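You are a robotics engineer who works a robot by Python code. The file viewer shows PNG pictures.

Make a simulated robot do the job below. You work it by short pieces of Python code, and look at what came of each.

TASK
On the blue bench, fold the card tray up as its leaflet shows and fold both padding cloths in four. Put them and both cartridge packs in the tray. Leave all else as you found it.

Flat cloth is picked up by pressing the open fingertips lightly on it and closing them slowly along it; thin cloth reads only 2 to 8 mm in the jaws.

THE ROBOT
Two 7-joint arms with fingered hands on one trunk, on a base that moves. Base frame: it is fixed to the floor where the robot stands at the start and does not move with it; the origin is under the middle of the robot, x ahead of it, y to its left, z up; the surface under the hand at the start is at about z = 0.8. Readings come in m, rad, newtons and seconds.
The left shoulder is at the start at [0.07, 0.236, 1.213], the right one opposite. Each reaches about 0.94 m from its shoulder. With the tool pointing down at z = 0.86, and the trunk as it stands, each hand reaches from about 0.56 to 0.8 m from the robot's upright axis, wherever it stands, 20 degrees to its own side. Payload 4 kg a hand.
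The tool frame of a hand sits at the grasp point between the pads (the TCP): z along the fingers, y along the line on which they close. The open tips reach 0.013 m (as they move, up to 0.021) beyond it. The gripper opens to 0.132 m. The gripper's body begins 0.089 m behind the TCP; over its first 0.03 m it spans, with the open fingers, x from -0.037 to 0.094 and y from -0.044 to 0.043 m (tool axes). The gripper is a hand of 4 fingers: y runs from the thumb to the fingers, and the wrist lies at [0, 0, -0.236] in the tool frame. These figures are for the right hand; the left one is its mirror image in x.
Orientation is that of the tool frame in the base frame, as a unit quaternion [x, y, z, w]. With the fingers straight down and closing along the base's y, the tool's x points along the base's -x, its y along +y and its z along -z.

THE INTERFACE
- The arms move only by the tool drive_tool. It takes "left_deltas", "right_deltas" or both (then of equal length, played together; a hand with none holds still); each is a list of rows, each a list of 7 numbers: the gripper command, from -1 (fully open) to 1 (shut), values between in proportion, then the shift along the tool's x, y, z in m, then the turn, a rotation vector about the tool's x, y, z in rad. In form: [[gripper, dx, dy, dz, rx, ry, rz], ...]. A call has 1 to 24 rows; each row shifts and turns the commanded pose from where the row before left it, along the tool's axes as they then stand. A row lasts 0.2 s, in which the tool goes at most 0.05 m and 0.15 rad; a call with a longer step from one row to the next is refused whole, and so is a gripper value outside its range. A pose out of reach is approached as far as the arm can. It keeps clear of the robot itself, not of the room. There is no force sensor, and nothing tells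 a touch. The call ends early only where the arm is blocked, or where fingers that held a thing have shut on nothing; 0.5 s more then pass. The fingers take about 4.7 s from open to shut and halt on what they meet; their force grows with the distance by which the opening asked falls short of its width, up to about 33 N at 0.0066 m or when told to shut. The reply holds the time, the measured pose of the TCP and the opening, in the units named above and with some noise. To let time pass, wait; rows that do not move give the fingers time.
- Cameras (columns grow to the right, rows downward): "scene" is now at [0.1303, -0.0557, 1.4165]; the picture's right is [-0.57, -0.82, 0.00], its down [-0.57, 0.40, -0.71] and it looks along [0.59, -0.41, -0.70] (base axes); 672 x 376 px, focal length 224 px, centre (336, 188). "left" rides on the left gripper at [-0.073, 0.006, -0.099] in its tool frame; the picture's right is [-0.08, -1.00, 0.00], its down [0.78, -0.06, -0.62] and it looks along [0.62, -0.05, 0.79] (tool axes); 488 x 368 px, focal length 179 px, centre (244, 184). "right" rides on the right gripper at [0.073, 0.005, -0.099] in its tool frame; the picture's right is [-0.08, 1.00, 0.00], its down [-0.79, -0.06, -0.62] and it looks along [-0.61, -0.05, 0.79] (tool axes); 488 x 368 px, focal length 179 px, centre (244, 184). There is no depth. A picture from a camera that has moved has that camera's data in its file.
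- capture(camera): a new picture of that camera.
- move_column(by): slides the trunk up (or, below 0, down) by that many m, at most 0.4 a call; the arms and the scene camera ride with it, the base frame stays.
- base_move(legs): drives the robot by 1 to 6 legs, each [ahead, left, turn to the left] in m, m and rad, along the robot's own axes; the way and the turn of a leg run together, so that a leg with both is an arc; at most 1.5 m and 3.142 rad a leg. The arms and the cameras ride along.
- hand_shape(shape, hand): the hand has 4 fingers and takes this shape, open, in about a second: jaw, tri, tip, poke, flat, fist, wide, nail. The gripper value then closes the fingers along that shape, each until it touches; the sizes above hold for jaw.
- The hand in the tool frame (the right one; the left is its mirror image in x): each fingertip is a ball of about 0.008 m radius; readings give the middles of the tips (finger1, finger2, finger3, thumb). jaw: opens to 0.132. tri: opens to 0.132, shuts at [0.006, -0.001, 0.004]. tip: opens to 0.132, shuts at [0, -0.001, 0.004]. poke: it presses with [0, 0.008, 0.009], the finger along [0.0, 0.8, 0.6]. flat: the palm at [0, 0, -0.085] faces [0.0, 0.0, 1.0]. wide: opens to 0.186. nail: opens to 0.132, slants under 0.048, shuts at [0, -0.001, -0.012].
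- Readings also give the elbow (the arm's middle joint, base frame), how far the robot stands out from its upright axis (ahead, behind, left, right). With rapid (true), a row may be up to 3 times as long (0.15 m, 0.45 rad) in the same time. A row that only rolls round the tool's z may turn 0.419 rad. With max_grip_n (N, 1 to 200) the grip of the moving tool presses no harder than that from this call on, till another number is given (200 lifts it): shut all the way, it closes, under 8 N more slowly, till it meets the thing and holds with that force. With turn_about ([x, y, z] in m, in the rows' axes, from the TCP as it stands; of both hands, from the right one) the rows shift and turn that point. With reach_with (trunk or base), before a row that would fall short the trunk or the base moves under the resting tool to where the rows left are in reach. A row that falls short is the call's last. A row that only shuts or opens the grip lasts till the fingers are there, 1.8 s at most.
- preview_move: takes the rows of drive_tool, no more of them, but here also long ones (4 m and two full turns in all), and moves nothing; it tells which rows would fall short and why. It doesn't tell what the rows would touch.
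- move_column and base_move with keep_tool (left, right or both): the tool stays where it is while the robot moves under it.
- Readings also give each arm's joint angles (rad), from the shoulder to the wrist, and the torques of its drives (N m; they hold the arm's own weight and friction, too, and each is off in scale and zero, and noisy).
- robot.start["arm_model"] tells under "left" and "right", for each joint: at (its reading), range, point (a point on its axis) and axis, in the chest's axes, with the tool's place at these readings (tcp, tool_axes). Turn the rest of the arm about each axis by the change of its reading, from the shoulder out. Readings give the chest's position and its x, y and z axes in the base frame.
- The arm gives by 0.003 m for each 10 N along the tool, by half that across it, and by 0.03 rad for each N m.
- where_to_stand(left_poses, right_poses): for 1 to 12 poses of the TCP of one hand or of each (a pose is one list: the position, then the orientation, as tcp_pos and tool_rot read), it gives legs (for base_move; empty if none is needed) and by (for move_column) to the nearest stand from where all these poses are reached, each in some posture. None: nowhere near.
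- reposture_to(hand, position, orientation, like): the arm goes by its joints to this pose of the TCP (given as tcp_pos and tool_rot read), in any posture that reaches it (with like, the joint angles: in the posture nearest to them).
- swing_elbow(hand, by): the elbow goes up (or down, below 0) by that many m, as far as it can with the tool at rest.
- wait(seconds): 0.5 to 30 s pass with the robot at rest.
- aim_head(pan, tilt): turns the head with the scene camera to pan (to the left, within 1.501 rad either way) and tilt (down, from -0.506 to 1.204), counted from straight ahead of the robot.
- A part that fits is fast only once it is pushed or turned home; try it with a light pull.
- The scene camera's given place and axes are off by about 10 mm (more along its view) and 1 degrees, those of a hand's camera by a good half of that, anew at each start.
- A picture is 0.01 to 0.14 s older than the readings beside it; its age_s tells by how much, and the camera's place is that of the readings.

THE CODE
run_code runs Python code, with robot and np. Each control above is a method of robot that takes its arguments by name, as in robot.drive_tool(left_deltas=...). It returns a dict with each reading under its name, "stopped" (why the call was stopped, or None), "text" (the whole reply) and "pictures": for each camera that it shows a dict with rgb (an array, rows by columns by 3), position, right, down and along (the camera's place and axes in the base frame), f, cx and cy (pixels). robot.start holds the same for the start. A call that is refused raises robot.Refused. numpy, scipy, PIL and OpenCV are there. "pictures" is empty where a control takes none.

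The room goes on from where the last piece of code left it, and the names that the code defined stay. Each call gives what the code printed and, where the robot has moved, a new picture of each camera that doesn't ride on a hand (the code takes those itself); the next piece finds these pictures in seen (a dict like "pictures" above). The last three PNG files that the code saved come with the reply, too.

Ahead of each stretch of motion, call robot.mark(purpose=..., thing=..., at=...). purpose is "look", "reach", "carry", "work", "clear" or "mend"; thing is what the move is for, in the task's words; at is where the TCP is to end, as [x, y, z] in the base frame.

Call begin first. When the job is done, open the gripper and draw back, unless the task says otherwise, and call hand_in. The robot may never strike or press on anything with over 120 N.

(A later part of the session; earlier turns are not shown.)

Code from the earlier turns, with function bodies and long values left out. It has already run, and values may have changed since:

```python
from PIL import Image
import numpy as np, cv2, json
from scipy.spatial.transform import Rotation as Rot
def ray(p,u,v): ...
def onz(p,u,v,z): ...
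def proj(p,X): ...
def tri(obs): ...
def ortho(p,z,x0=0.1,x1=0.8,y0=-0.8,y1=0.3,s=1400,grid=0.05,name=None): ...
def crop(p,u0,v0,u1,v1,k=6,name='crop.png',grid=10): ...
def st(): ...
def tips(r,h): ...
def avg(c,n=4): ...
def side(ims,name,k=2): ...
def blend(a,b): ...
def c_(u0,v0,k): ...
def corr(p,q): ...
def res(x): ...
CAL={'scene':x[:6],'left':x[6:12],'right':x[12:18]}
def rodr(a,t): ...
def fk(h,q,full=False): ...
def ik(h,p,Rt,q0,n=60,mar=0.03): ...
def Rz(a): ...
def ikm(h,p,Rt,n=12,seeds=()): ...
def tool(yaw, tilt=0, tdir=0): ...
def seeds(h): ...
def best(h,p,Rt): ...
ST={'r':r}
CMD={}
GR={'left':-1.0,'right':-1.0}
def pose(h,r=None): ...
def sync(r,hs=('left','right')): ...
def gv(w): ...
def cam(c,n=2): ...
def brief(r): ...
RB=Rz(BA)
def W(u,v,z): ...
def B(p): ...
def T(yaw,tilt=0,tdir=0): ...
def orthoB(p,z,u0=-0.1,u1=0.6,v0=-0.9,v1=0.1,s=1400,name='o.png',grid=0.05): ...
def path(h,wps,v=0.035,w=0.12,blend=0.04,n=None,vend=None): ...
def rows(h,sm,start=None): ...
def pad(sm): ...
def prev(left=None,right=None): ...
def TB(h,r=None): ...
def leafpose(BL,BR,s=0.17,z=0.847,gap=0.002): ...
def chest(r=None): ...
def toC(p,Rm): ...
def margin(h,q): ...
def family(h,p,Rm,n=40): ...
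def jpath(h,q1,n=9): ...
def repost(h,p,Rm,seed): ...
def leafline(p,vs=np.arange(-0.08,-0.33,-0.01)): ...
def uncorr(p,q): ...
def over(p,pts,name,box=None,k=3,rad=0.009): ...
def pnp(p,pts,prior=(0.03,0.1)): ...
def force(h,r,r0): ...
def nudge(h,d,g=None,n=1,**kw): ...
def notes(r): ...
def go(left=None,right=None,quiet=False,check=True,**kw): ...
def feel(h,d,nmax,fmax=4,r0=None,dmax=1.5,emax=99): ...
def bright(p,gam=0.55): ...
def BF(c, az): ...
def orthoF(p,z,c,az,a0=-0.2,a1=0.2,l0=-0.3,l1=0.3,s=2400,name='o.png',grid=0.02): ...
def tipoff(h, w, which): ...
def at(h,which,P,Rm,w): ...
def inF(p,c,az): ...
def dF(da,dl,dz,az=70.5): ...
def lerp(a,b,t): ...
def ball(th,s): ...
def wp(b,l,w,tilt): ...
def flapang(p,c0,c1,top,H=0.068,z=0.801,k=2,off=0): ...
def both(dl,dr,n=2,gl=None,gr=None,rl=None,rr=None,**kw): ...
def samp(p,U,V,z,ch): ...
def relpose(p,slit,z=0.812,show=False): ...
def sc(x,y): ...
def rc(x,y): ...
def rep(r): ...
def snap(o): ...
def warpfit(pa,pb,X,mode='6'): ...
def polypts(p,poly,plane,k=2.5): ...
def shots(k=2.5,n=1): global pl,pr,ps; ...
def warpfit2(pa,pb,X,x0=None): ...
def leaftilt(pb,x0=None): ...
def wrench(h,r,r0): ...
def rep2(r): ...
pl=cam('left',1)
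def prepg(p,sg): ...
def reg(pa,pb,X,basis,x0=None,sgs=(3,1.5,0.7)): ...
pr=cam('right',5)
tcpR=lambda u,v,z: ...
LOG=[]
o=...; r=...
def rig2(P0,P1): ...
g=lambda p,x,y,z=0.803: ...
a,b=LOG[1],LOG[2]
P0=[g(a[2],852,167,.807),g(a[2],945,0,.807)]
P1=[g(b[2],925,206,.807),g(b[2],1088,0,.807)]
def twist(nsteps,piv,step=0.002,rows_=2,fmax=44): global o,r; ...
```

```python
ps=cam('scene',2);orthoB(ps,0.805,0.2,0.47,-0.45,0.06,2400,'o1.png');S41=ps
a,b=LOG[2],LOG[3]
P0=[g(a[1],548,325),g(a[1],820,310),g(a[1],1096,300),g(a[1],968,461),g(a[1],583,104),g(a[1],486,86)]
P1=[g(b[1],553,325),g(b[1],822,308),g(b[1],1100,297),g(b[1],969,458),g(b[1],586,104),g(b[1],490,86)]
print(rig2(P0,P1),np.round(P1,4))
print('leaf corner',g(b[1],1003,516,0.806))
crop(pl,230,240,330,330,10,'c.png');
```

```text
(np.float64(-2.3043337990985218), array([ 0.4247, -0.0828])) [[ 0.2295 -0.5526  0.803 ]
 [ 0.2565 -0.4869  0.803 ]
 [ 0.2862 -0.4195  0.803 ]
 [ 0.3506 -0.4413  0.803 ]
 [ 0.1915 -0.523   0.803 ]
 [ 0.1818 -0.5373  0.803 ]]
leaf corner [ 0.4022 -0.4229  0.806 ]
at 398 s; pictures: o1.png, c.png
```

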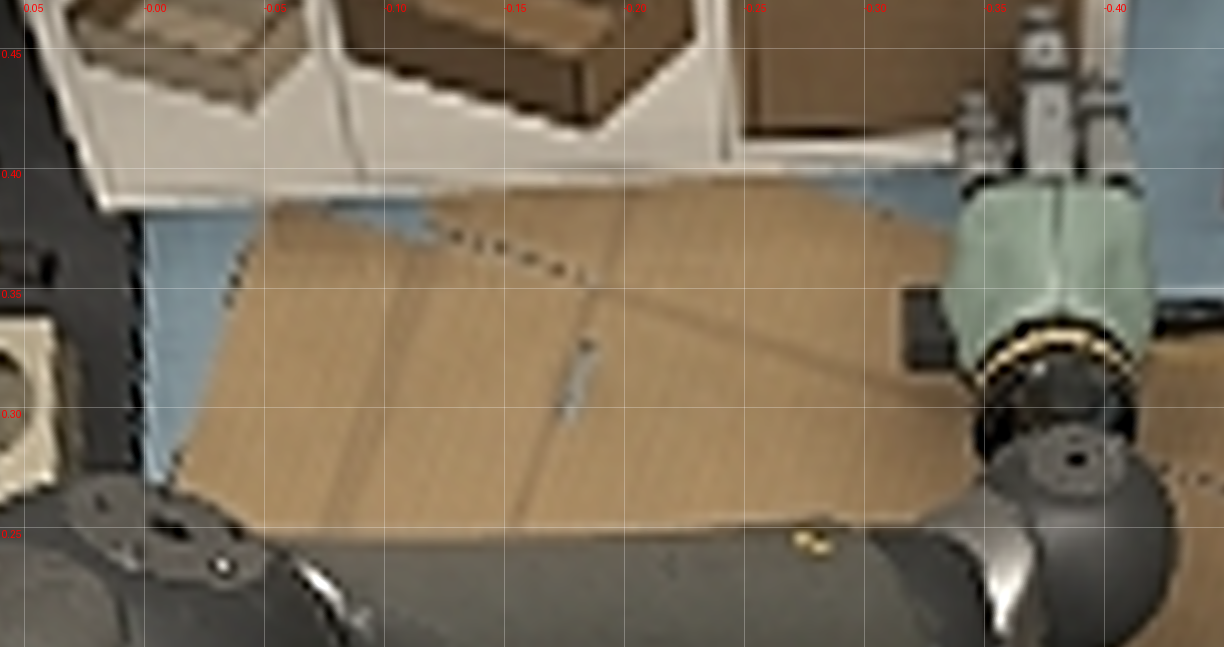

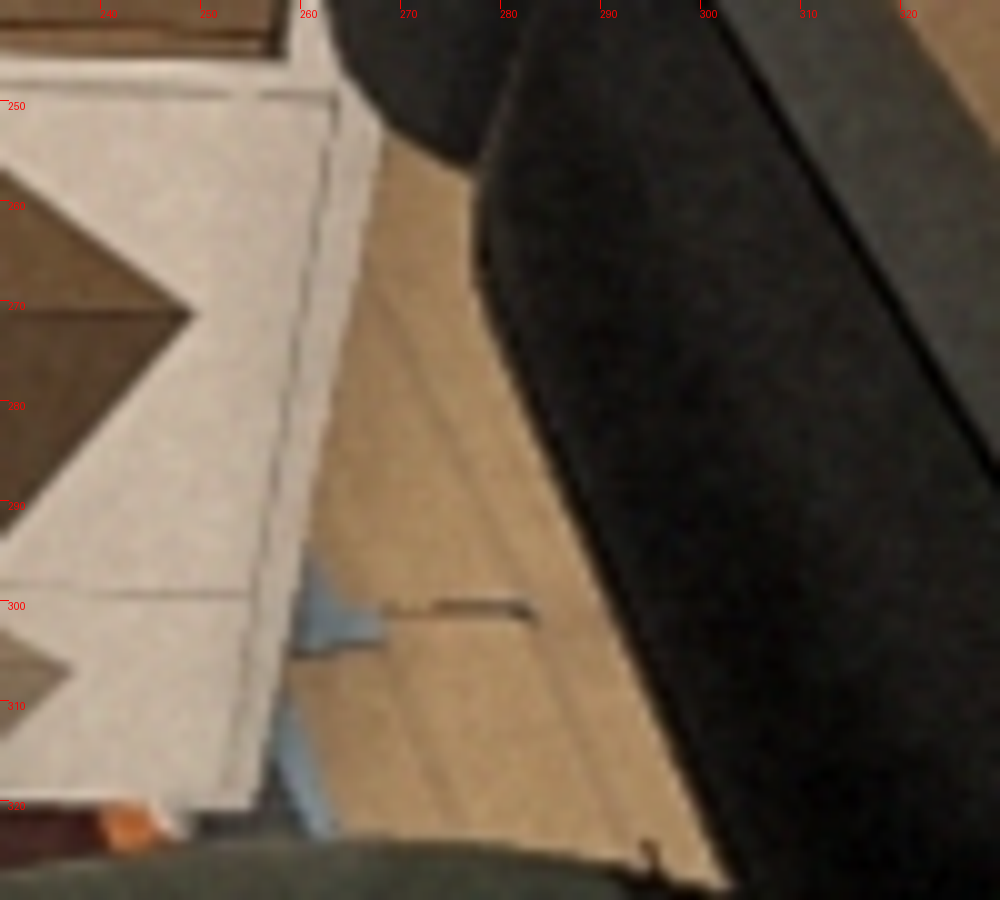

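```python
r=nudge('left',(-0.001,0,0.005));o=rep(r)
twist(13,(0.39,-0.06))
shots();LOG.append((o,pr,pl,ST['r']))
ps=cam('scene',2);orthoB(ps,0.805,0.0,0.47,-0.6,0.12,1700,'o1.png');
```

```text
l at [ 0.3984 -0.3656  0.8419] err [-12.6  -5.6   0.4] F [-26.8   0.4  18.6] tip 3.7 | r at [ 0.2523 -0.5479  0.8263] err [13.2 -2.3  9.7] F [21.5 -5.2 19.4] tip 7.6 |  None
l at [ 0.399  -0.3653  0.8433] err [-12.   -5.3   1.8] F [-28.2   2.2  23.4] tip 4.5 | r at [ 0.2508 -0.5479  0.8279] err [15.6 -3.5 10.3] F [24.3 -6.5 18.7] tip 7.2 |  None
l at [ 0.3981 -0.365   0.8434] err [-12.9  -5.    1.9] F [-29.3   3.3  24.8] tip 6.5 | r at [ 0.2471 -0.5491  0.8281] err [15.6 -6.   9.5] F [27.8 -9.7 16.8] tip 8.6 |  None
l at [ 0.3964 -0.3643  0.8412] err [-14.6  -4.3  -0.3] F [-30.6   3.1  20. ] tip 3.8 | r at [ 0.2441 -0.5471  0.8281] err [16.4 -5.3  9.3] F [ 29.7 -10.2  15.7] tip 9.0 |  None
l at [ 0.3958 -0.3641  0.8428] err [-15.2  -4.1   1.3] F [-31.6   3.9  23.1] tip 5.8 | r at [ 0.2398 -0.5442  0.8274] err [15.9 -3.7  9. ] F [28.9 -8.1 13.5] tip 6.1 |  None
l at [ 0.3973 -0.3639  0.8431] err [-13.7  -3.9   1.6] F [-30.1   3.6  23.4] tip 5.5 | r at [ 0.2338 -0.5422  0.8273] err [13.7 -3.   9.7] F [24.8 -7.3 16.4] tip 8.1 |  None
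l at [ 0.3971 -0.364   0.8422] err [-13.9  -4.    0.7] F [-29.4   3.2  21.2] tip 5.2 | r at [ 0.2305 -0.5415  0.8275] err [14.2 -3.6  9.3] F [25.  -6.8 18.4] tip 8.1 |  None
l at [ 0.3965 -0.3636  0.8416] err [-14.5  -3.6   0.1] F [-30.1   3.4  19.7] tip 5.2 | r at [ 0.2266 -0.54    0.8276] err [14.  -3.6  8.4] F [25.1 -7.7 14.8] tip 6.7 |  None
l at [ 0.3969 -0.3638  0.842 ] err [-14.1  -3.8   0.5] F [-30.5   4.   21.6] tip 5.2 | r at [ 0.2243 -0.5388  0.8277] err [15.4 -3.9  8.4] F [26.3 -8.1 16. ] tip 8.0 |  None
l at [ 0.397  -0.3635  0.8423] err [-14.   -3.5   0.8] F [-30.7   4.6  23. ] tip 4.8 | r at [ 0.2214 -0.5368  0.8277] err [16.3 -3.2  8.2] F [28.7 -9.1 15.6] tip 6.5 |  None
l at [ 0.3962 -0.3632  0.8425] err [-14.8  -3.2   1. ] F [-31.5   4.9  22.9] tip 4.8 | r at [ 0.2178 -0.5358  0.8278] err [16.4 -3.7  8.5] F [29.4 -9.2 15.3] tip 6.3 |  None
l at [ 0.3949 -0.3631  0.8423] err [-16.1  -3.1   0.8] F [-34.    6.5  23.6] tip 5.6 | r at [ 0.2144 -0.5353  0.8279] err [16.7 -4.7  9.1] F [ 29.9 -10.7  16.6] tip 8.2 |  None
l at [ 0.395  -0.3626  0.8438] err [-16.   -2.6   2.3] F [-33.9   6.9  26.2] tip 7.3 | r at [ 0.2114 -0.5347  0.828 ] err [17.3 -5.7  9.4] F [ 30.9 -11.8  17.6] tip 8.2 |  None
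l at [ 0.3937 -0.3624  0.8433] err [-17.3  -2.4   1.8] F [-36.    7.7  26.6] tip 7.3 | r at [ 0.2082 -0.5324  0.8282] err [17.8 -4.9  9.7] F [ 33.9 -12.   15.6] tip 8.2 |  None
at 414 s; pictures: scene, r.png, l.png, o1.png
```

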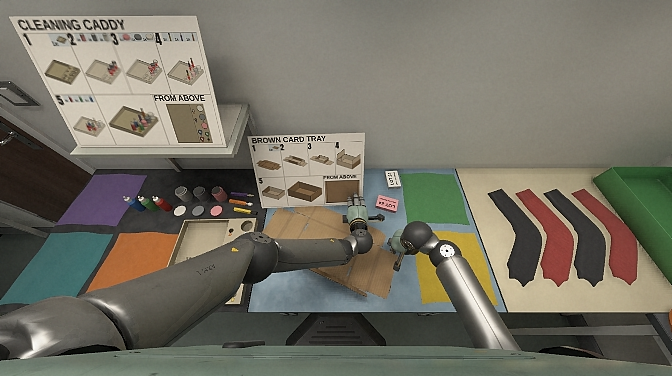

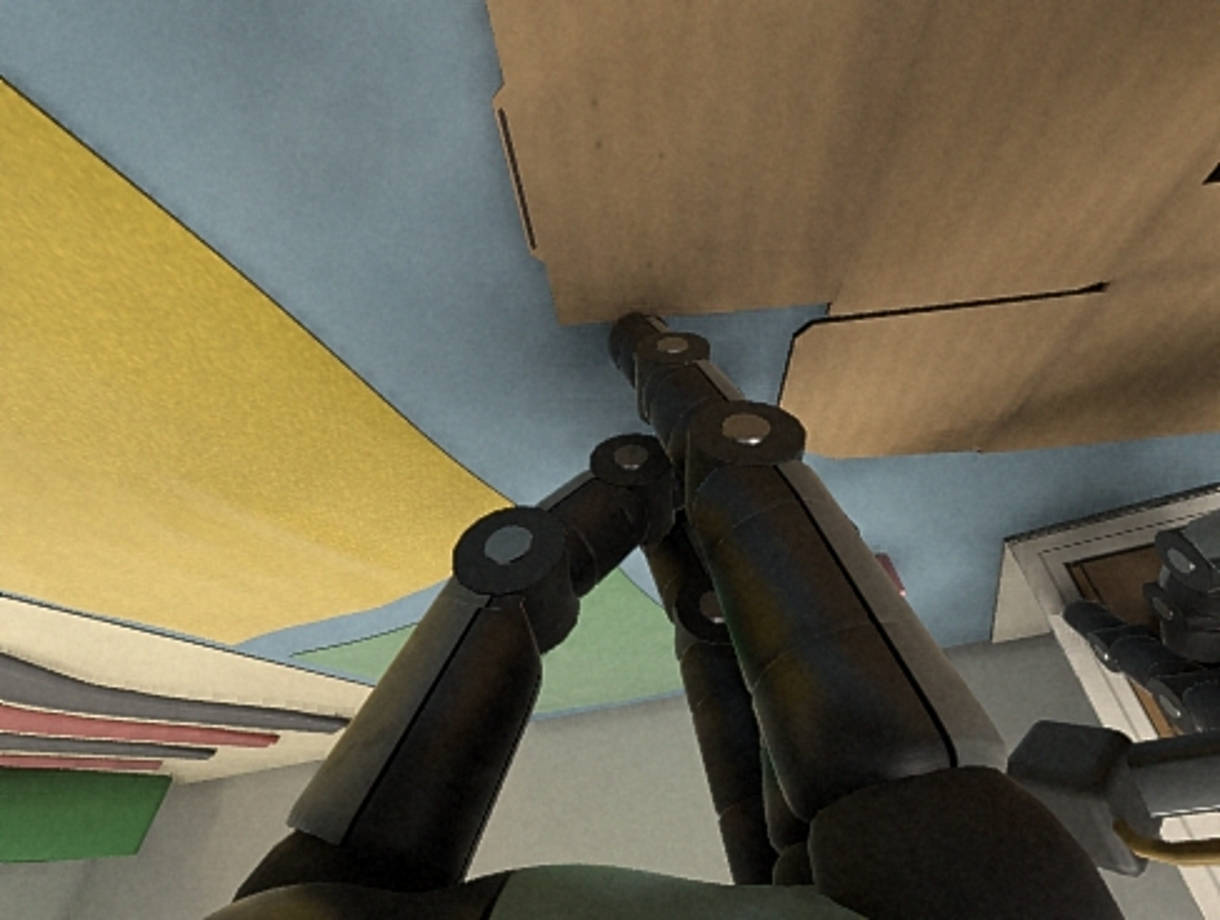

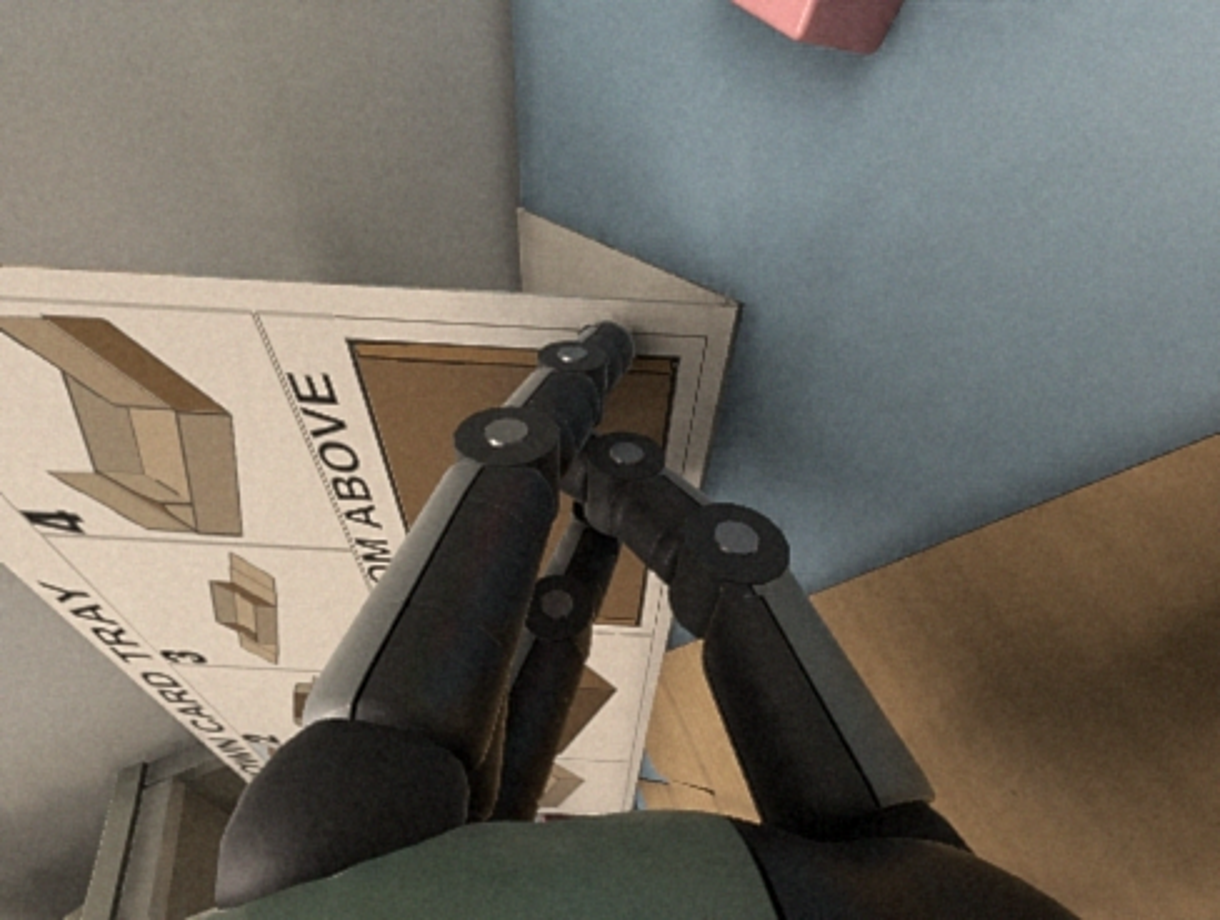

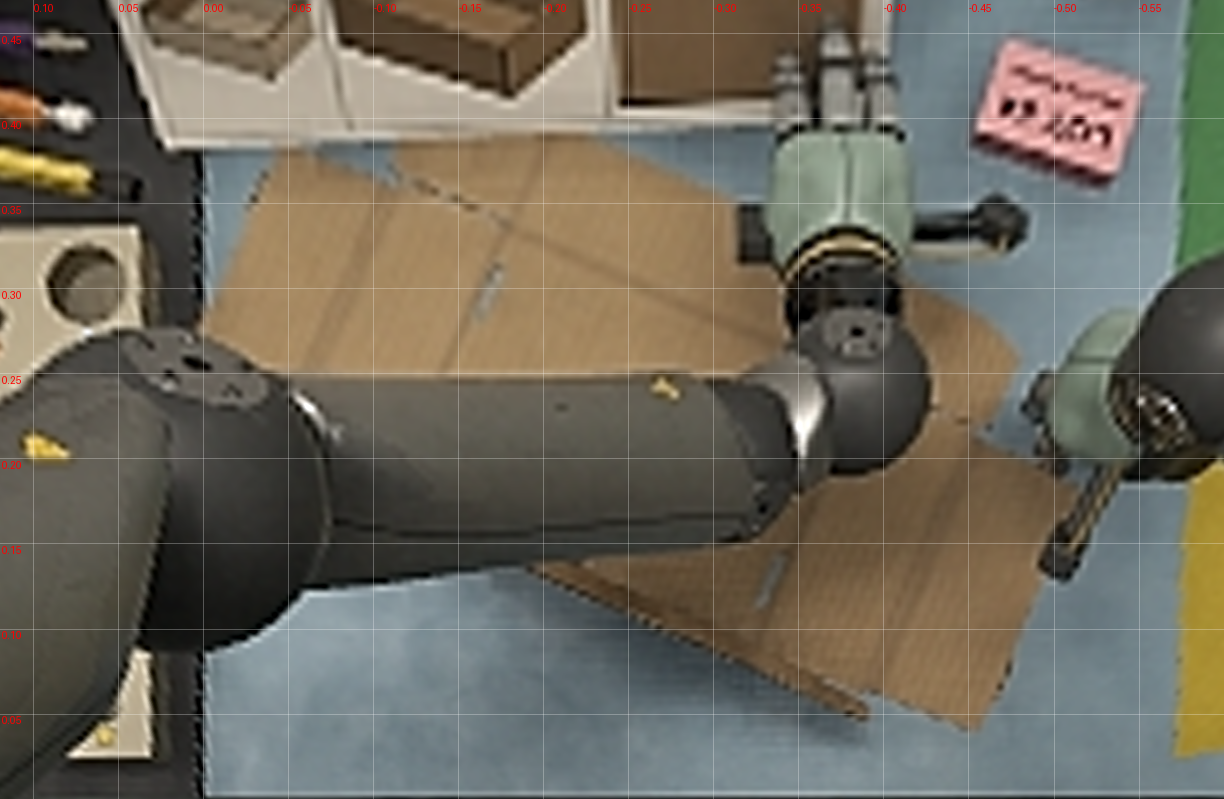

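```python
robot.mark(purpose='mend',thing='card tray caught under its leaflet',at=W(0.388,-0.378,0.84).tolist())
pl_,Rl_=CMD['left'];pr_,Rr_=CMD['right']
RS2=T(3,55,3);RN=T(-24,15,-24)
pLh=path('left',[(W(0.385,-0.36,0.85),Rl_,-1.0),(W(0.34,-0.33,0.90),T(-5,50,-5),-1.0),(W(0.22,-0.23,0.97),T(-20,25,-24),-1.0)],v=0.03,blend=0.02)
pRp=path('right',[(pose('right')[0]+RB@np.array([0.002,0,0.0]),Rr_,-1.0),(W(0.225,-0.535,0.88),Rr_,-1.0),(W(0.31,-0.47,0.90),T(20,35,3),-1.0),(W(0.37,-0.385,0.855),RS2,-1.0)],v=0.03,blend=0.02)
print(len(pLh),len(pRp))
r=go(left=pLh,right=pRp,quiet=True);r00=r
r=go(right=path('right',[(W(0.388,-0.38,0.843),RS2,-1.0)],n=4),quiet=True);r00=r
r=feel('right',(0.0026,0,-0.0015),5,fmax=5,r0=r00,dmax=99)
r=robot.hand_shape(shape='jaw',hand='left');ST['r']=r;GR['left']=-1.0
brief(r);shots()
```

```text
12 17
[ 0.3906 -0.38    0.8415] err [ 2.7 -0.  -3.6] F [-5.4 -0.5  3. ] tips [[0.0, 0.0, 0.0], [-0.3, -0.6, 1.9], [0.0, 0.0, 0.0], [-0.9, -0.5, 0.7]] None
t 421.5 stopped None
left [ 0.4097 -0.0549  0.9606] err mm [-0.6  0.2 -9.4] rot [ 0.003 -0.025 -0.001] w 0.1321 q [ 0.07  0.41 -0.63  2.06 -0.98 -1.31  1.4 ] tau [4.91, 2.49, 0.98, 9.78, 0.52, -0.01, -0.03]
right [ 0.5572 -0.2311  0.8379] err mm [ 2.9 -0.4 -3.6] rot [ 0.007 -0.001  0.008] w 0.1261 q [-0.05 -0.05 -0.36  1.3   0.28 -0.3   0.04] tau [9.44, -3.52, -1.42, 9.13, -0.18, 1.06, -0.11]
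at 422 s; pictures: scene, r.png, l.png
```

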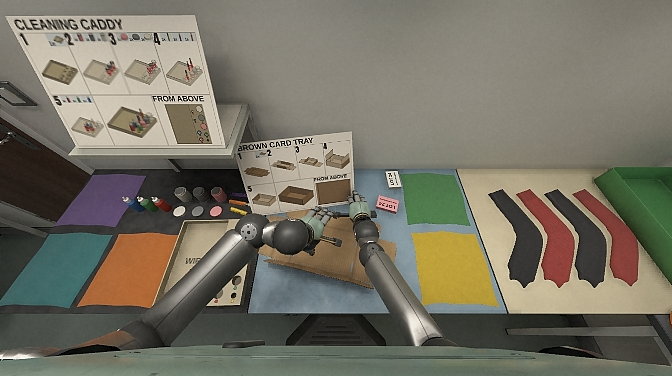

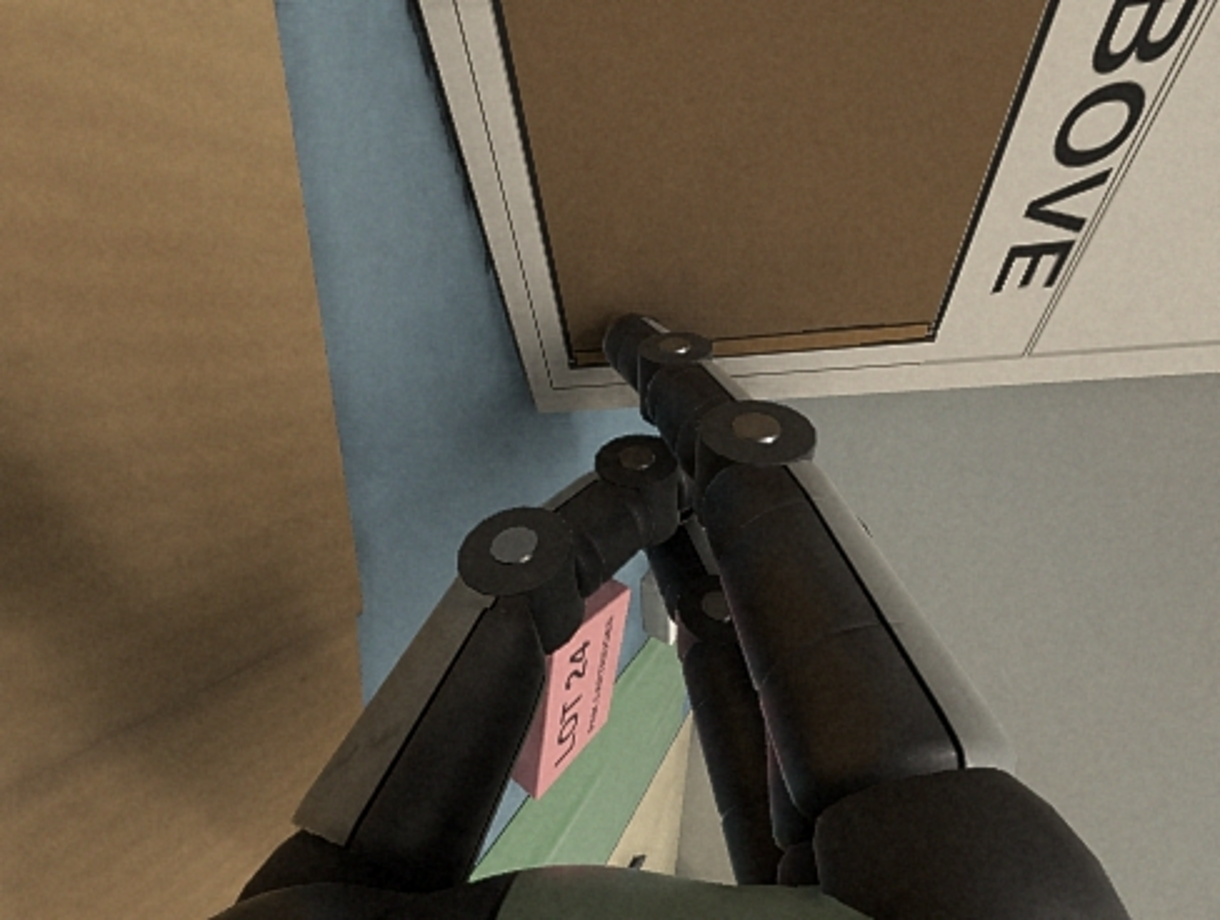

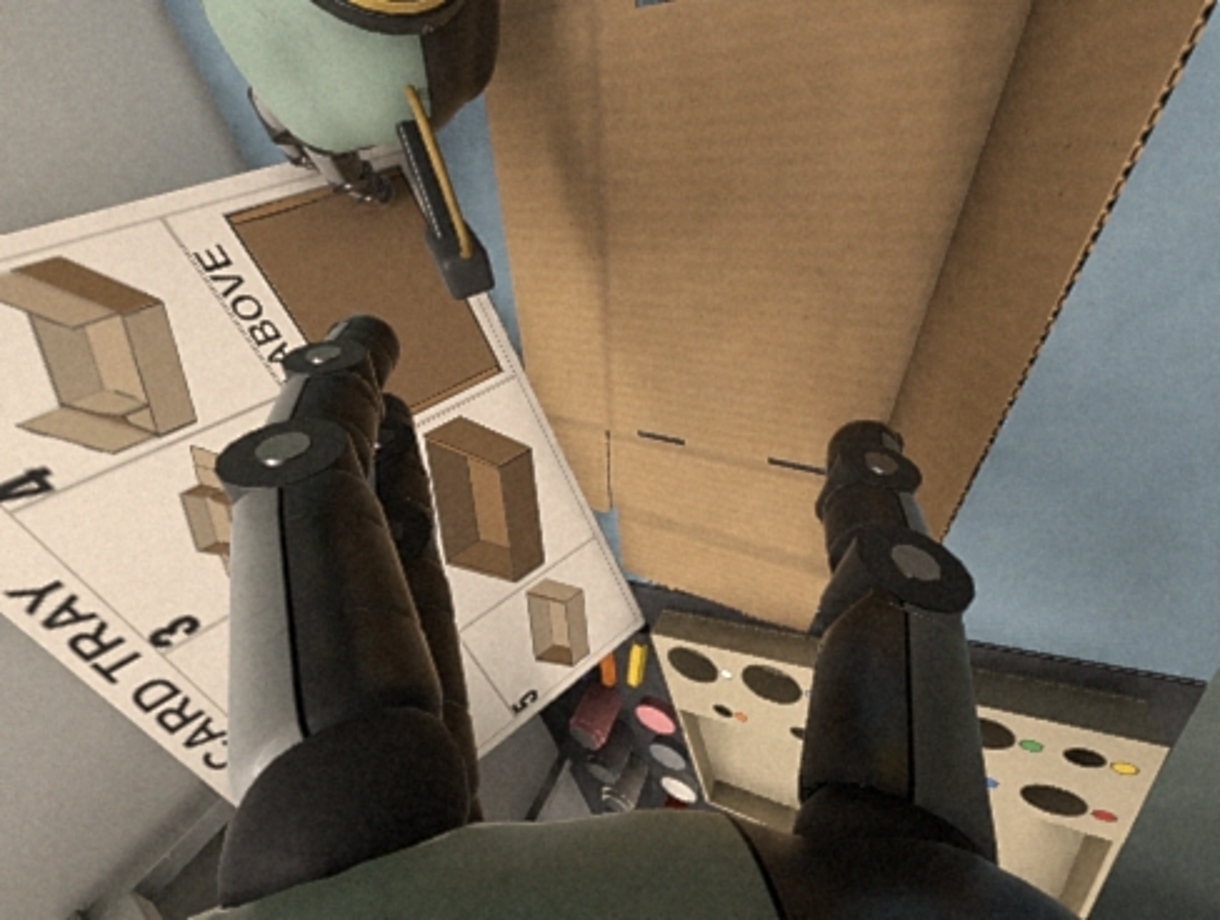

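```python
ps=corr(seen['scene'],CAL['scene']);orthoB(ps,0.805,0.0,0.5,-0.6,0.2,1500,'o1.png')
print('near crease',[np.round(g(pl,x,y,0.807),4) for x,y in ((1030,0),(890,420))])
print('wall top',[np.round(g(pl,x,y,0.873),4) for x,y in ((1212,0),(945,535))])
print('far crease',[np.round(g(pl,x,y,0.807),4) for x,y in ((598,30),(608,430),(608,510),(624,565))])
print('leaf',[np.round(g(pl,x,y,0.807),4) for x,y in ((645,622),(523,360))],[np.round(g(pr,x,y,0.806),4) for x,y in ((538,412),(415,0))])
print('caddy',[np.round(g(pl,x,y,0.832),4) for x,y in ((650,634),(1168,748))])
print(np.round(TB('right'),4))
```

```text
near crease [array([ 0.1219, -0.3147,  0.807 ]), array([ 0.1566, -0.1615,  0.807 ])]
wall top [array([ 0.1009, -0.2953,  0.873 ]), array([ 0.1367, -0.1412,  0.873 ])]
far crease [array([ 0.2754, -0.3632,  0.807 ]), array([ 0.3309, -0.1576,  0.807 ]), array([ 0.3531, -0.0829,  0.807 ]), array([ 0.3545, -0.0217,  0.807 ])]
leaf [array([0.351 , 0.0509, 0.807 ]), array([ 0.3867, -0.2163,  0.807 ])] [array([ 0.4   , -0.3797,  0.806 ]), array([ 0.3886, -0.2878,  0.806 ])]
caddy [array([0.3303, 0.0317, 0.832 ]), array([0.0293, 0.0188, 0.832 ])]
[[ 0.4091 -0.3554  0.8376]
 [ 0.4252 -0.3783  0.8556]
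 [ 0.4117 -0.4024  0.8374]
 [ 0.4037 -0.38    0.8609]]
at 422 s; pictures: o1.png
```

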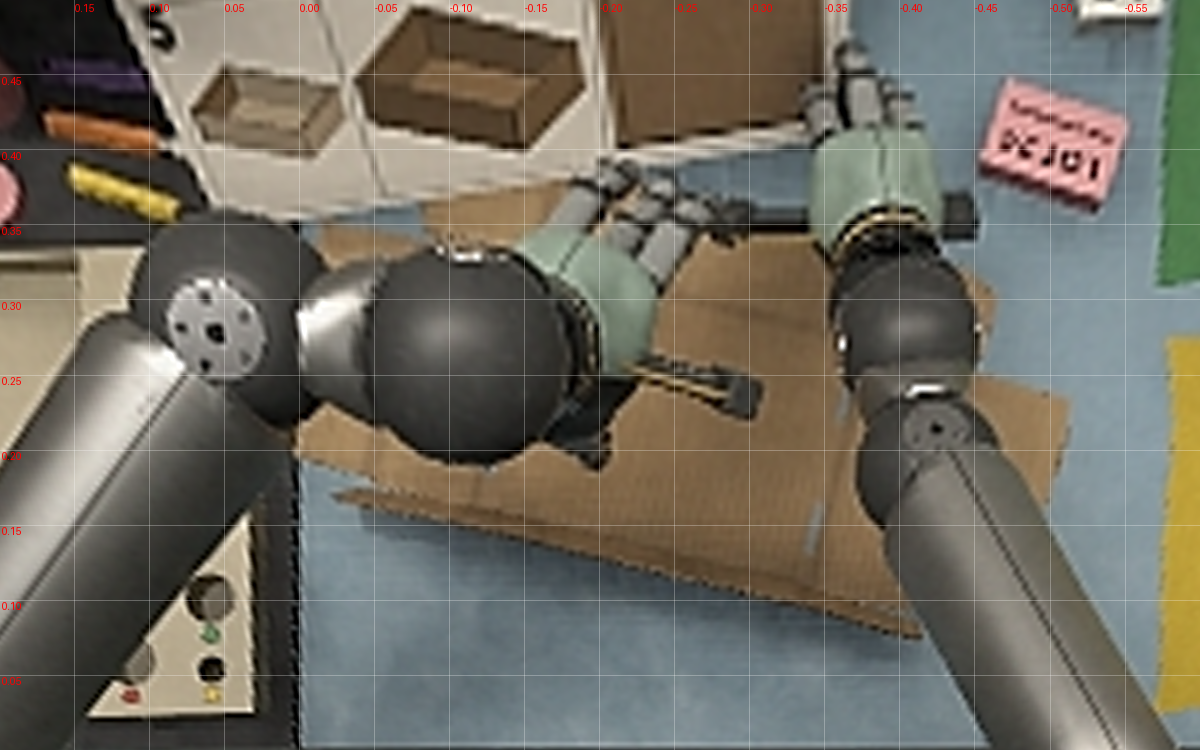

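```python
sync(ST['r'],['left']);GR['left']=-1.0
RN=T(-13,20,-13)
robot.mark(purpose='mend',thing='card tray caught under its leaflet',at=W(0.123,-0.27,0.828).tolist())
pLh=path('left',[(W(0.125,-0.262,0.935),RN,gv(0.075)),(W(0.104,-0.265,0.885),RN,gv(0.045))],blend=0.02)
try:
    r=go(left=pLh)
except RuntimeError as e:
    print(e)
pl=cam('left',1);Image.fromarray(pl['rgb']).resize((1220,920),Image.BICUBIC).save('l.png')
```

```text
t 425.6 stopped None
left [ 0.2899 -0.0702  0.8853] err mm [-0.2  0.6  0.3] rot [-0.005  0.002 -0.004] w 0.0434 q [ 0.36  0.52 -1.39  2.   -0.66 -1.37  1.86] tau [4.34, 1.82, 1.46, 9.62, 0.33, -0.16, -0.03]
right [ 0.5584 -0.2312  0.8381] err mm [ 4.1 -0.5 -3.4] rot [ 0.007 -0.001  0.008] w 0.1261 q [-0.05 -0.05 -0.36  1.3   0.28 -0.31  0.04] tau [8.83, -4.3, -0.99, 8.9, -0.19, 0.77, -0.1]
at 426 s; pictures: scene, l.png
```

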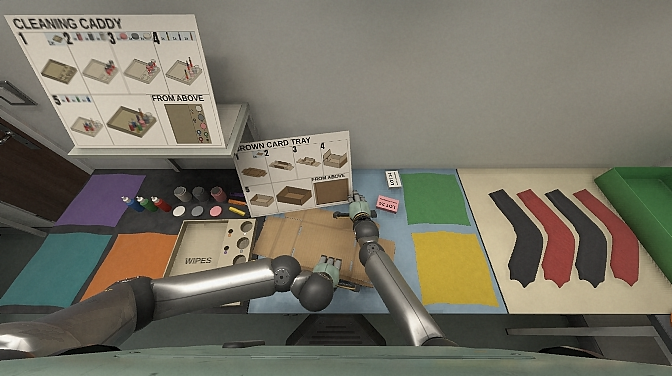

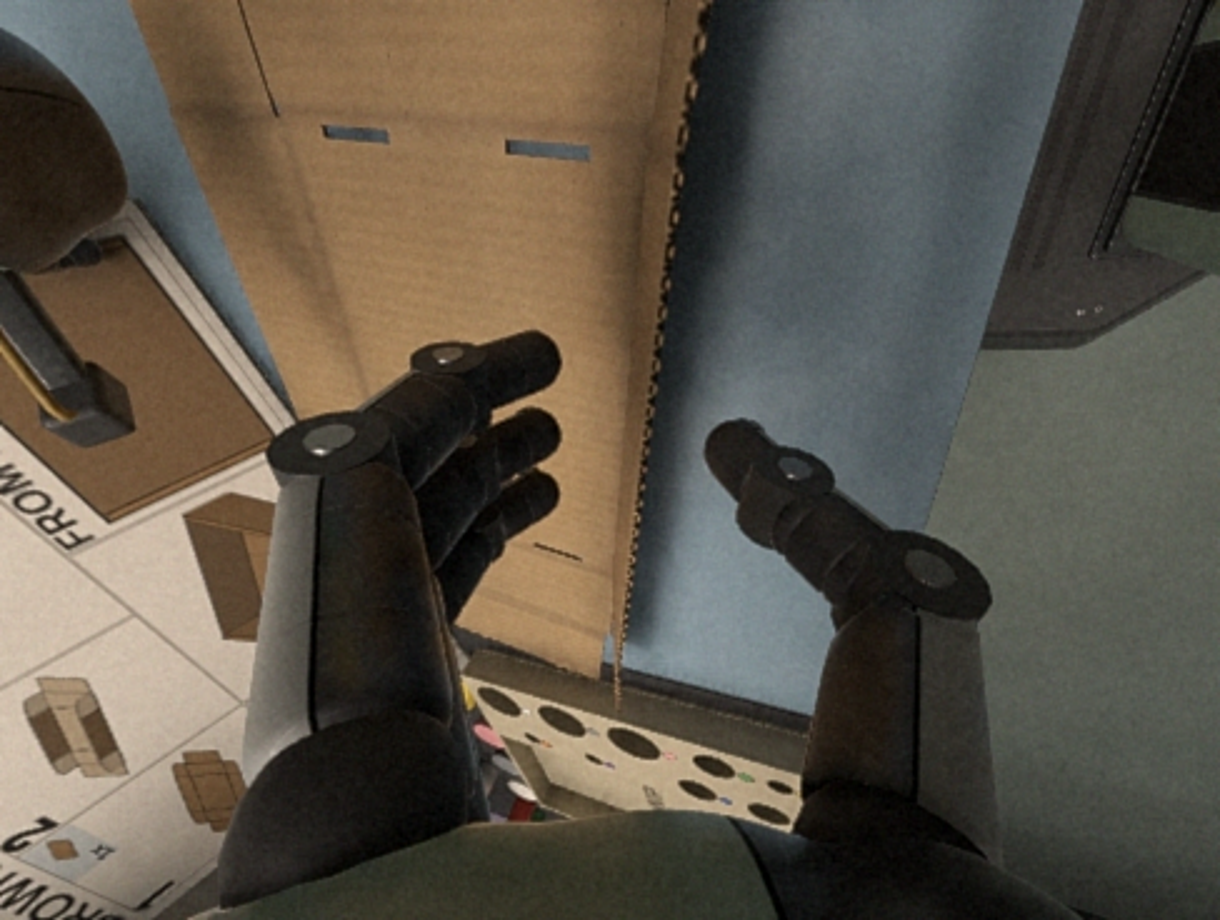

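```python
c1,c2=g(pl,668,0,0.807),g(pl,612,630,0.807);print(c1,c2)
az=np.degrees(np.arctan2(c2[1]-c1[1],c2[0]-c1[0]));uc=c1[0]+(c2[0]-c1[0])*(-0.268-c1[1])/(c2[1]-c1[1]);print(az,uc)
RN=T(az-90,20,az-90)
r=go(left=path('left',[(W(uc-0.009,-0.267,0.830),RN,gv(0.03)),(W(uc-0.008,-0.267,0.826),RN,0.9)],blend=0.005),quiet=True,max_grip_n=200)
r=nudge('left',(0,0,0),g=1.0);print(r['left_gripper_width'])
pl_,Rl_=CMD['left'];pr_,Rr_=CMD['right']
Rn2=Rot.from_euler('z',-(az-68),degrees=True).as_matrix()@Rl_
r=go(left=path('left',[(W(0.13,-0.305,0.826),Rn2,1.0)],n=10),right=path('right',[(pr_+RB@np.array([-0.015,0,0.008]),Rr_,-1.0)],n=3),quiet=True)
brief(r);shots()
```

```text
[ 0.1052 -0.3686  0.807 ] [ 0.1747 -0.0549  0.807 ]
77.49385016297462 0.12746886291336762
0.0075
t 436.6 stopped None
left [ 0.3074 -0.1147  0.8279] err mm [-1.9 -0.2  1.9] rot [-0.003  0.005  0.012] w 0.0073 q [ 0.56  0.4  -1.63  1.74 -0.51 -1.15  1.78] tau [5.89, 0.35, 1.34, 7.26, -0.19, -0.1, -0.35]
right [ 0.543  -0.2294  0.8463] err mm [ 3.5 -1.1 -3.2] rot [ 0.007 -0.001  0.008] w 0.1261 q [-0.1  -0.04 -0.36  1.38  0.3  -0.33  0.02] tau [8.18, -4.09, -1.1, 8.9, -0.3, 0.94, -0.05]
at 437 s; pictures: scene, r.png, l.png
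```

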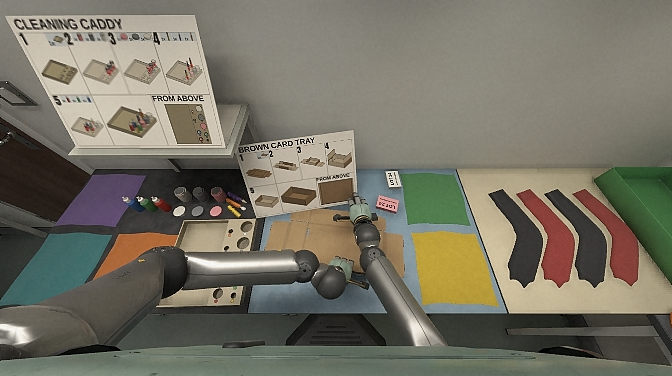

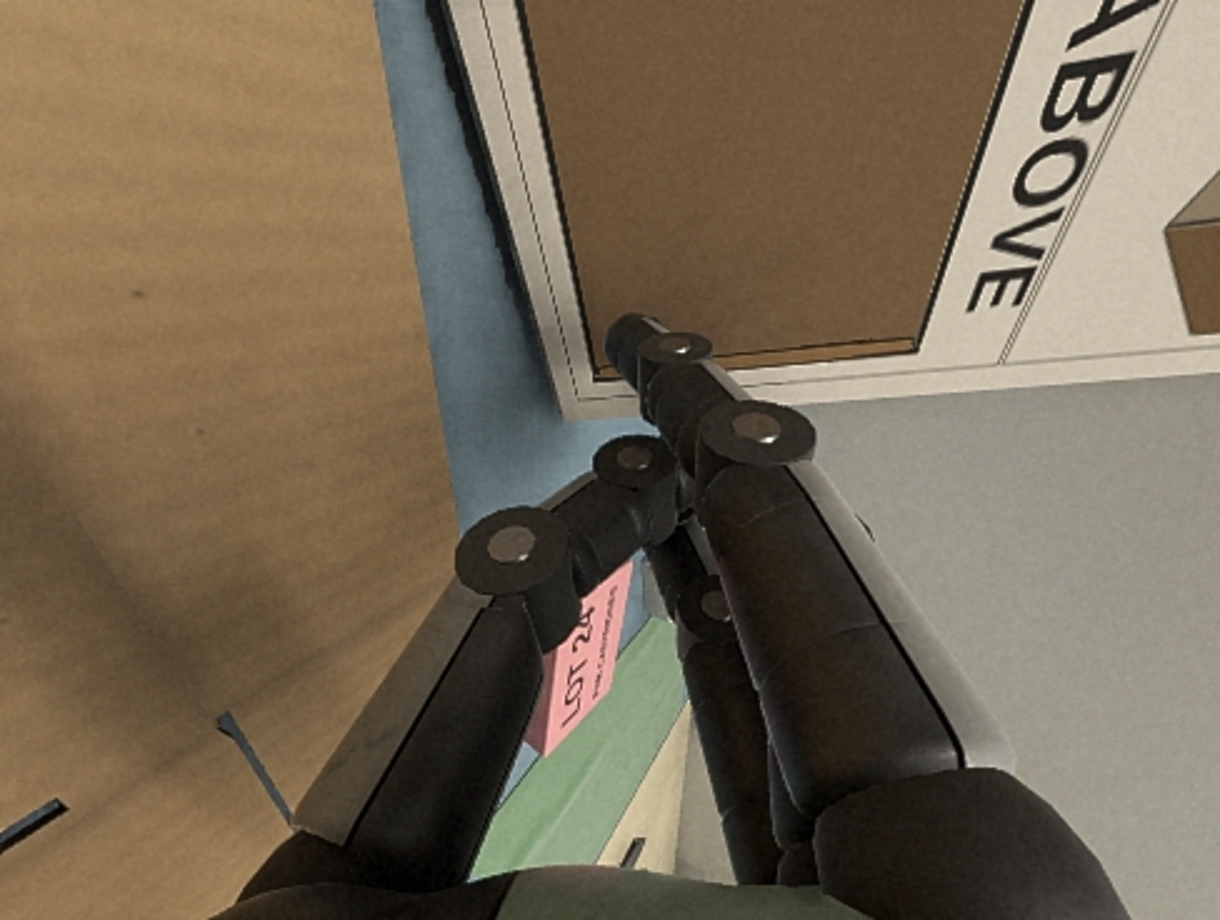

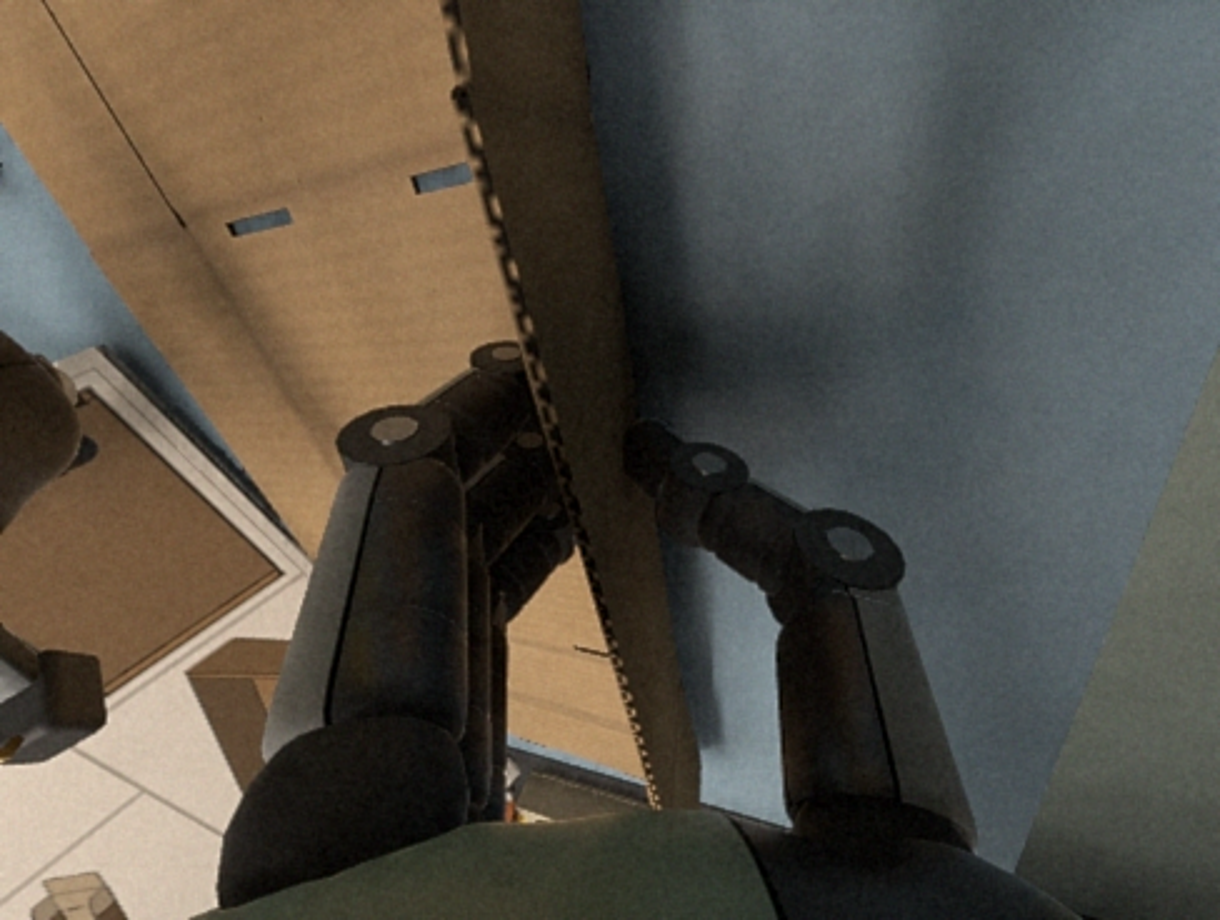

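```python
ps=corr(seen['scene'],CAL['scene']);orthoB(ps,0.805,0.0,0.55,-0.62,0.25,1500,'o1.png')
crop(seen['scene'],205,170,300,250,12,'c.png');
print('leaf',[np.round(g(pr,x,y,0.806),4) for x,y in ((564,419),(441,0))],'far edge',[np.round(g(pr,x,y,0.803),4) for x,y in ((375,0),(458,520))])
```

```text
leaf [array([ 0.4051, -0.3955,  0.806 ]), array([ 0.3872, -0.2859,  0.806 ])] far edge [array([ 0.3738, -0.2868,  0.803 ]), array([ 0.3539, -0.4074,  0.803 ])]
at 437 s; pictures: o1.png, c.png
```

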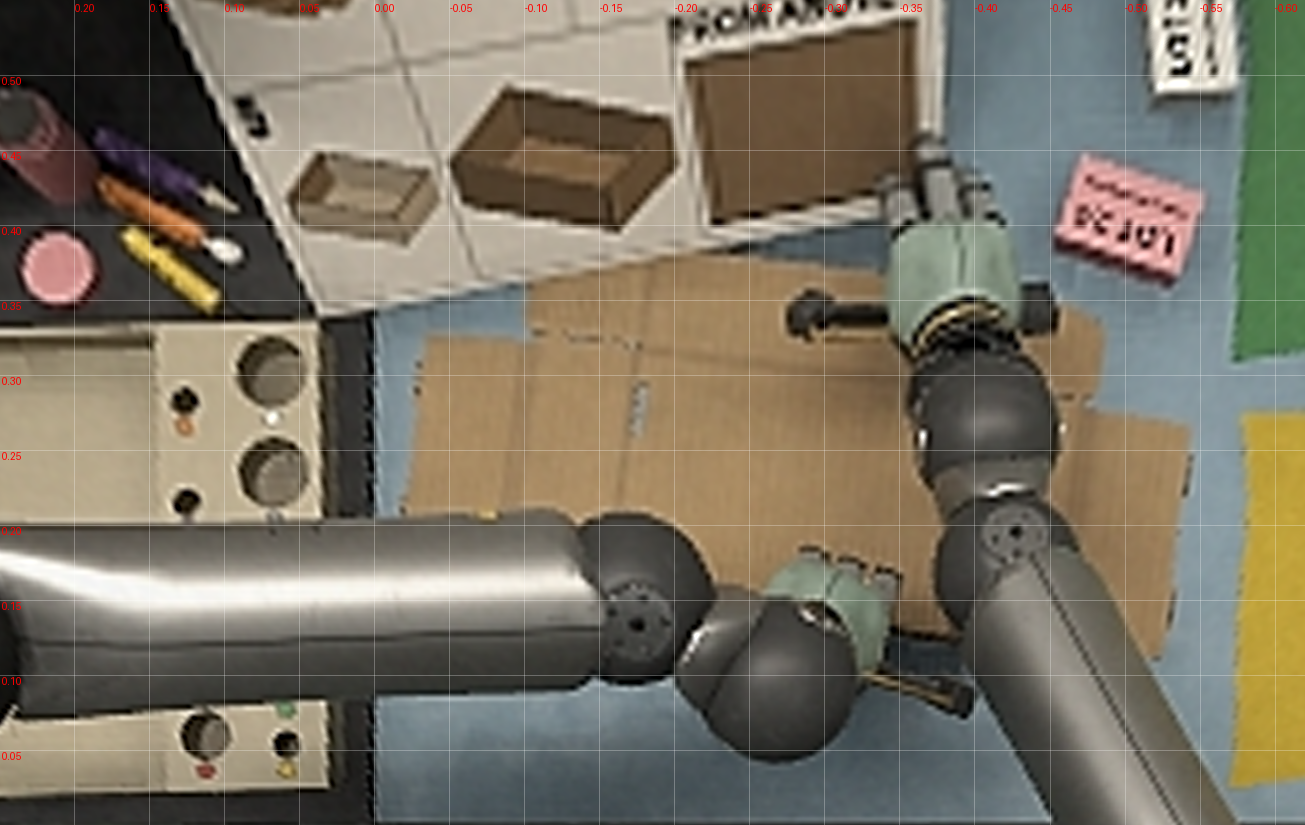

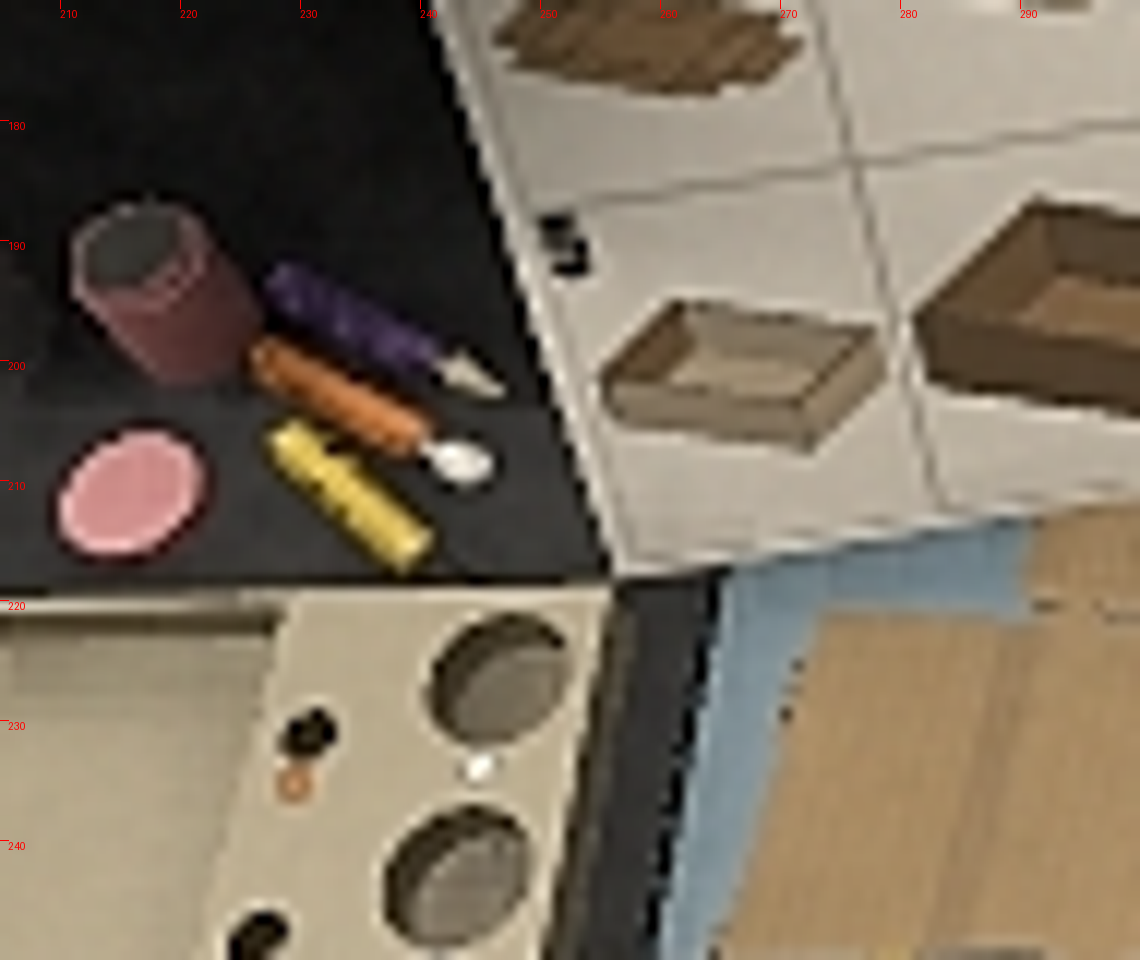

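```python
RS3=T(35,50,35)
rl0=ST['r']
r=go(right=path('right',[(W(0.345,-0.30,0.855),T(20,52,20),-1.0),(W(0.340,-0.22,0.850),RS3,-1.0)],blend=0.02),quiet=True);r00=r
for i in range(16):
    big=np.linalg.norm(force('right',ST['r'],r00))<4
    r=both((-0.0015,-0.0007,0) if not big else (0,0,0),(0.006,0.0004,-0.0015) if big else (0.003,0.0003,-0.0008),n=1);o=rep(r)
    if np.linalg.norm(o['left'])>29 or np.linalg.norm(o['right'])>40:break
shots()
```

```text
l at [ 0.1291 -0.3049  0.8276] err [-0.9  0.1  1.6] F [ 1.6 -0.3 -0.5] tip 1.5 | r at [ 0.3497 -0.2198  0.8467] err [ 3.7 -0.2 -1.8] F [ 4.   2.7 -3.5] tip 1.7 |  None
l at [ 0.1281 -0.3055  0.8275] err [-0.4  0.2  1.5] F [ 1.8 -0.6 -0.7] tip 1.5 | r at [ 0.3524 -0.2194  0.845 ] err [ 3.4 -0.1 -2.7] F [ 4.5  2.9 -3.7] tip 1.8 |  None
l at [ 0.1261 -0.307   0.828 ] err [-0.9 -0.6  2. ] F [ 1.8 -0.9  0.8] tip 1.5 | r at [ 0.355  -0.2192  0.8443] err [ 3.  -0.2 -2.6] F [ 0.5  0.2 -0.6] tip 2.3 |  None
l at [ 0.1254 -0.3065  0.8276] err [-1.6 -0.1  1.6] F [ 1.  -0.7 -0.4] tip 3.0 | r at [ 0.3609 -0.2185  0.8431] err [ 2.9  0.1 -2.3] F [ 1.6  1.1 -1.5] tip 1.7 |  None
l at [ 0.127  -0.3051  0.8273] err [0.  1.3 1.3] F [ 3.7  1.  -2.1] tip 3.0 | r at [ 0.3657 -0.2187  0.8431] err [ 1.7 -0.5 -0.8] F [-6.5 -3.6  6.3] tip 1.7 |  None
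l at [ 0.1265 -0.3045  0.8259] err [ 1.   2.6 -0.1] F [ 5.1  0.8 -5.5] tip 3.0 | r at [ 0.368  -0.2183  0.8406] err [ 1.  -0.4 -2.5] F [-4.8 -1.3  2.5] tip 5.6 |  None
l at [ 0.1267 -0.3044  0.8257] err [ 2.7  3.4 -0.3] F [ 7.2  2.9 -6.4] tip 3.0 | r at [ 0.3692 -0.2189  0.8404] err [-0.8 -1.3 -1.9] F [-11.4  -5.5   6. ] tip 6.0 |  None
l at [ 0.1257 -0.3041  0.8254] err [ 3.2  4.4 -0.6] F [ 9.3  3.9 -8. ] tip 3.0 | r at [ 0.3702 -0.2185  0.8404] err [-2.8 -1.2 -1.1] F [-14.   -4.3   6.6] tip 6.0 |  None
l at [ 0.1252 -0.3045  0.8258] err [ 4.2  4.7 -0.2] F [10.2  3.9 -8. ] tip 3.0 | r at [ 0.3723 -0.2177  0.8401] err [-3.7 -0.7 -0.6] F [-17.1  -3.7   9.2] tip 4.4 |  None
l at [ 0.1252 -0.3045  0.8254] err [ 5.7  5.4 -0.6] F [11.8  4.7 -8.6] tip 3.4 | r at [ 0.3732 -0.2171  0.8396] err [-5.8 -0.4 -0.3] F [-18.5  -2.9   9.1] tip 5.8 |  None
l at [ 0.1243 -0.3043  0.8259] err [ 6.3  6.3 -0.1] F [15.   5.5 -9.6] tip 3.2 | r at [ 0.3733 -0.2172  0.8416] err [-8.7 -0.8  2.5] F [-29.5  -7.6  18.6] tip 6.3 |  None
l at [ 0.1243 -0.3044  0.8261] err [7.8 6.9 0.1] F [ 18.4   6.7 -11. ] tip 2.5 | r at [ 0.3734 -0.2173  0.8415] err [-11.6  -1.2   3.2] F [-35.4 -10.3  21.5] tip 6.3 |  None
at 450 s; pictures: scene, r.png, l.png
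```

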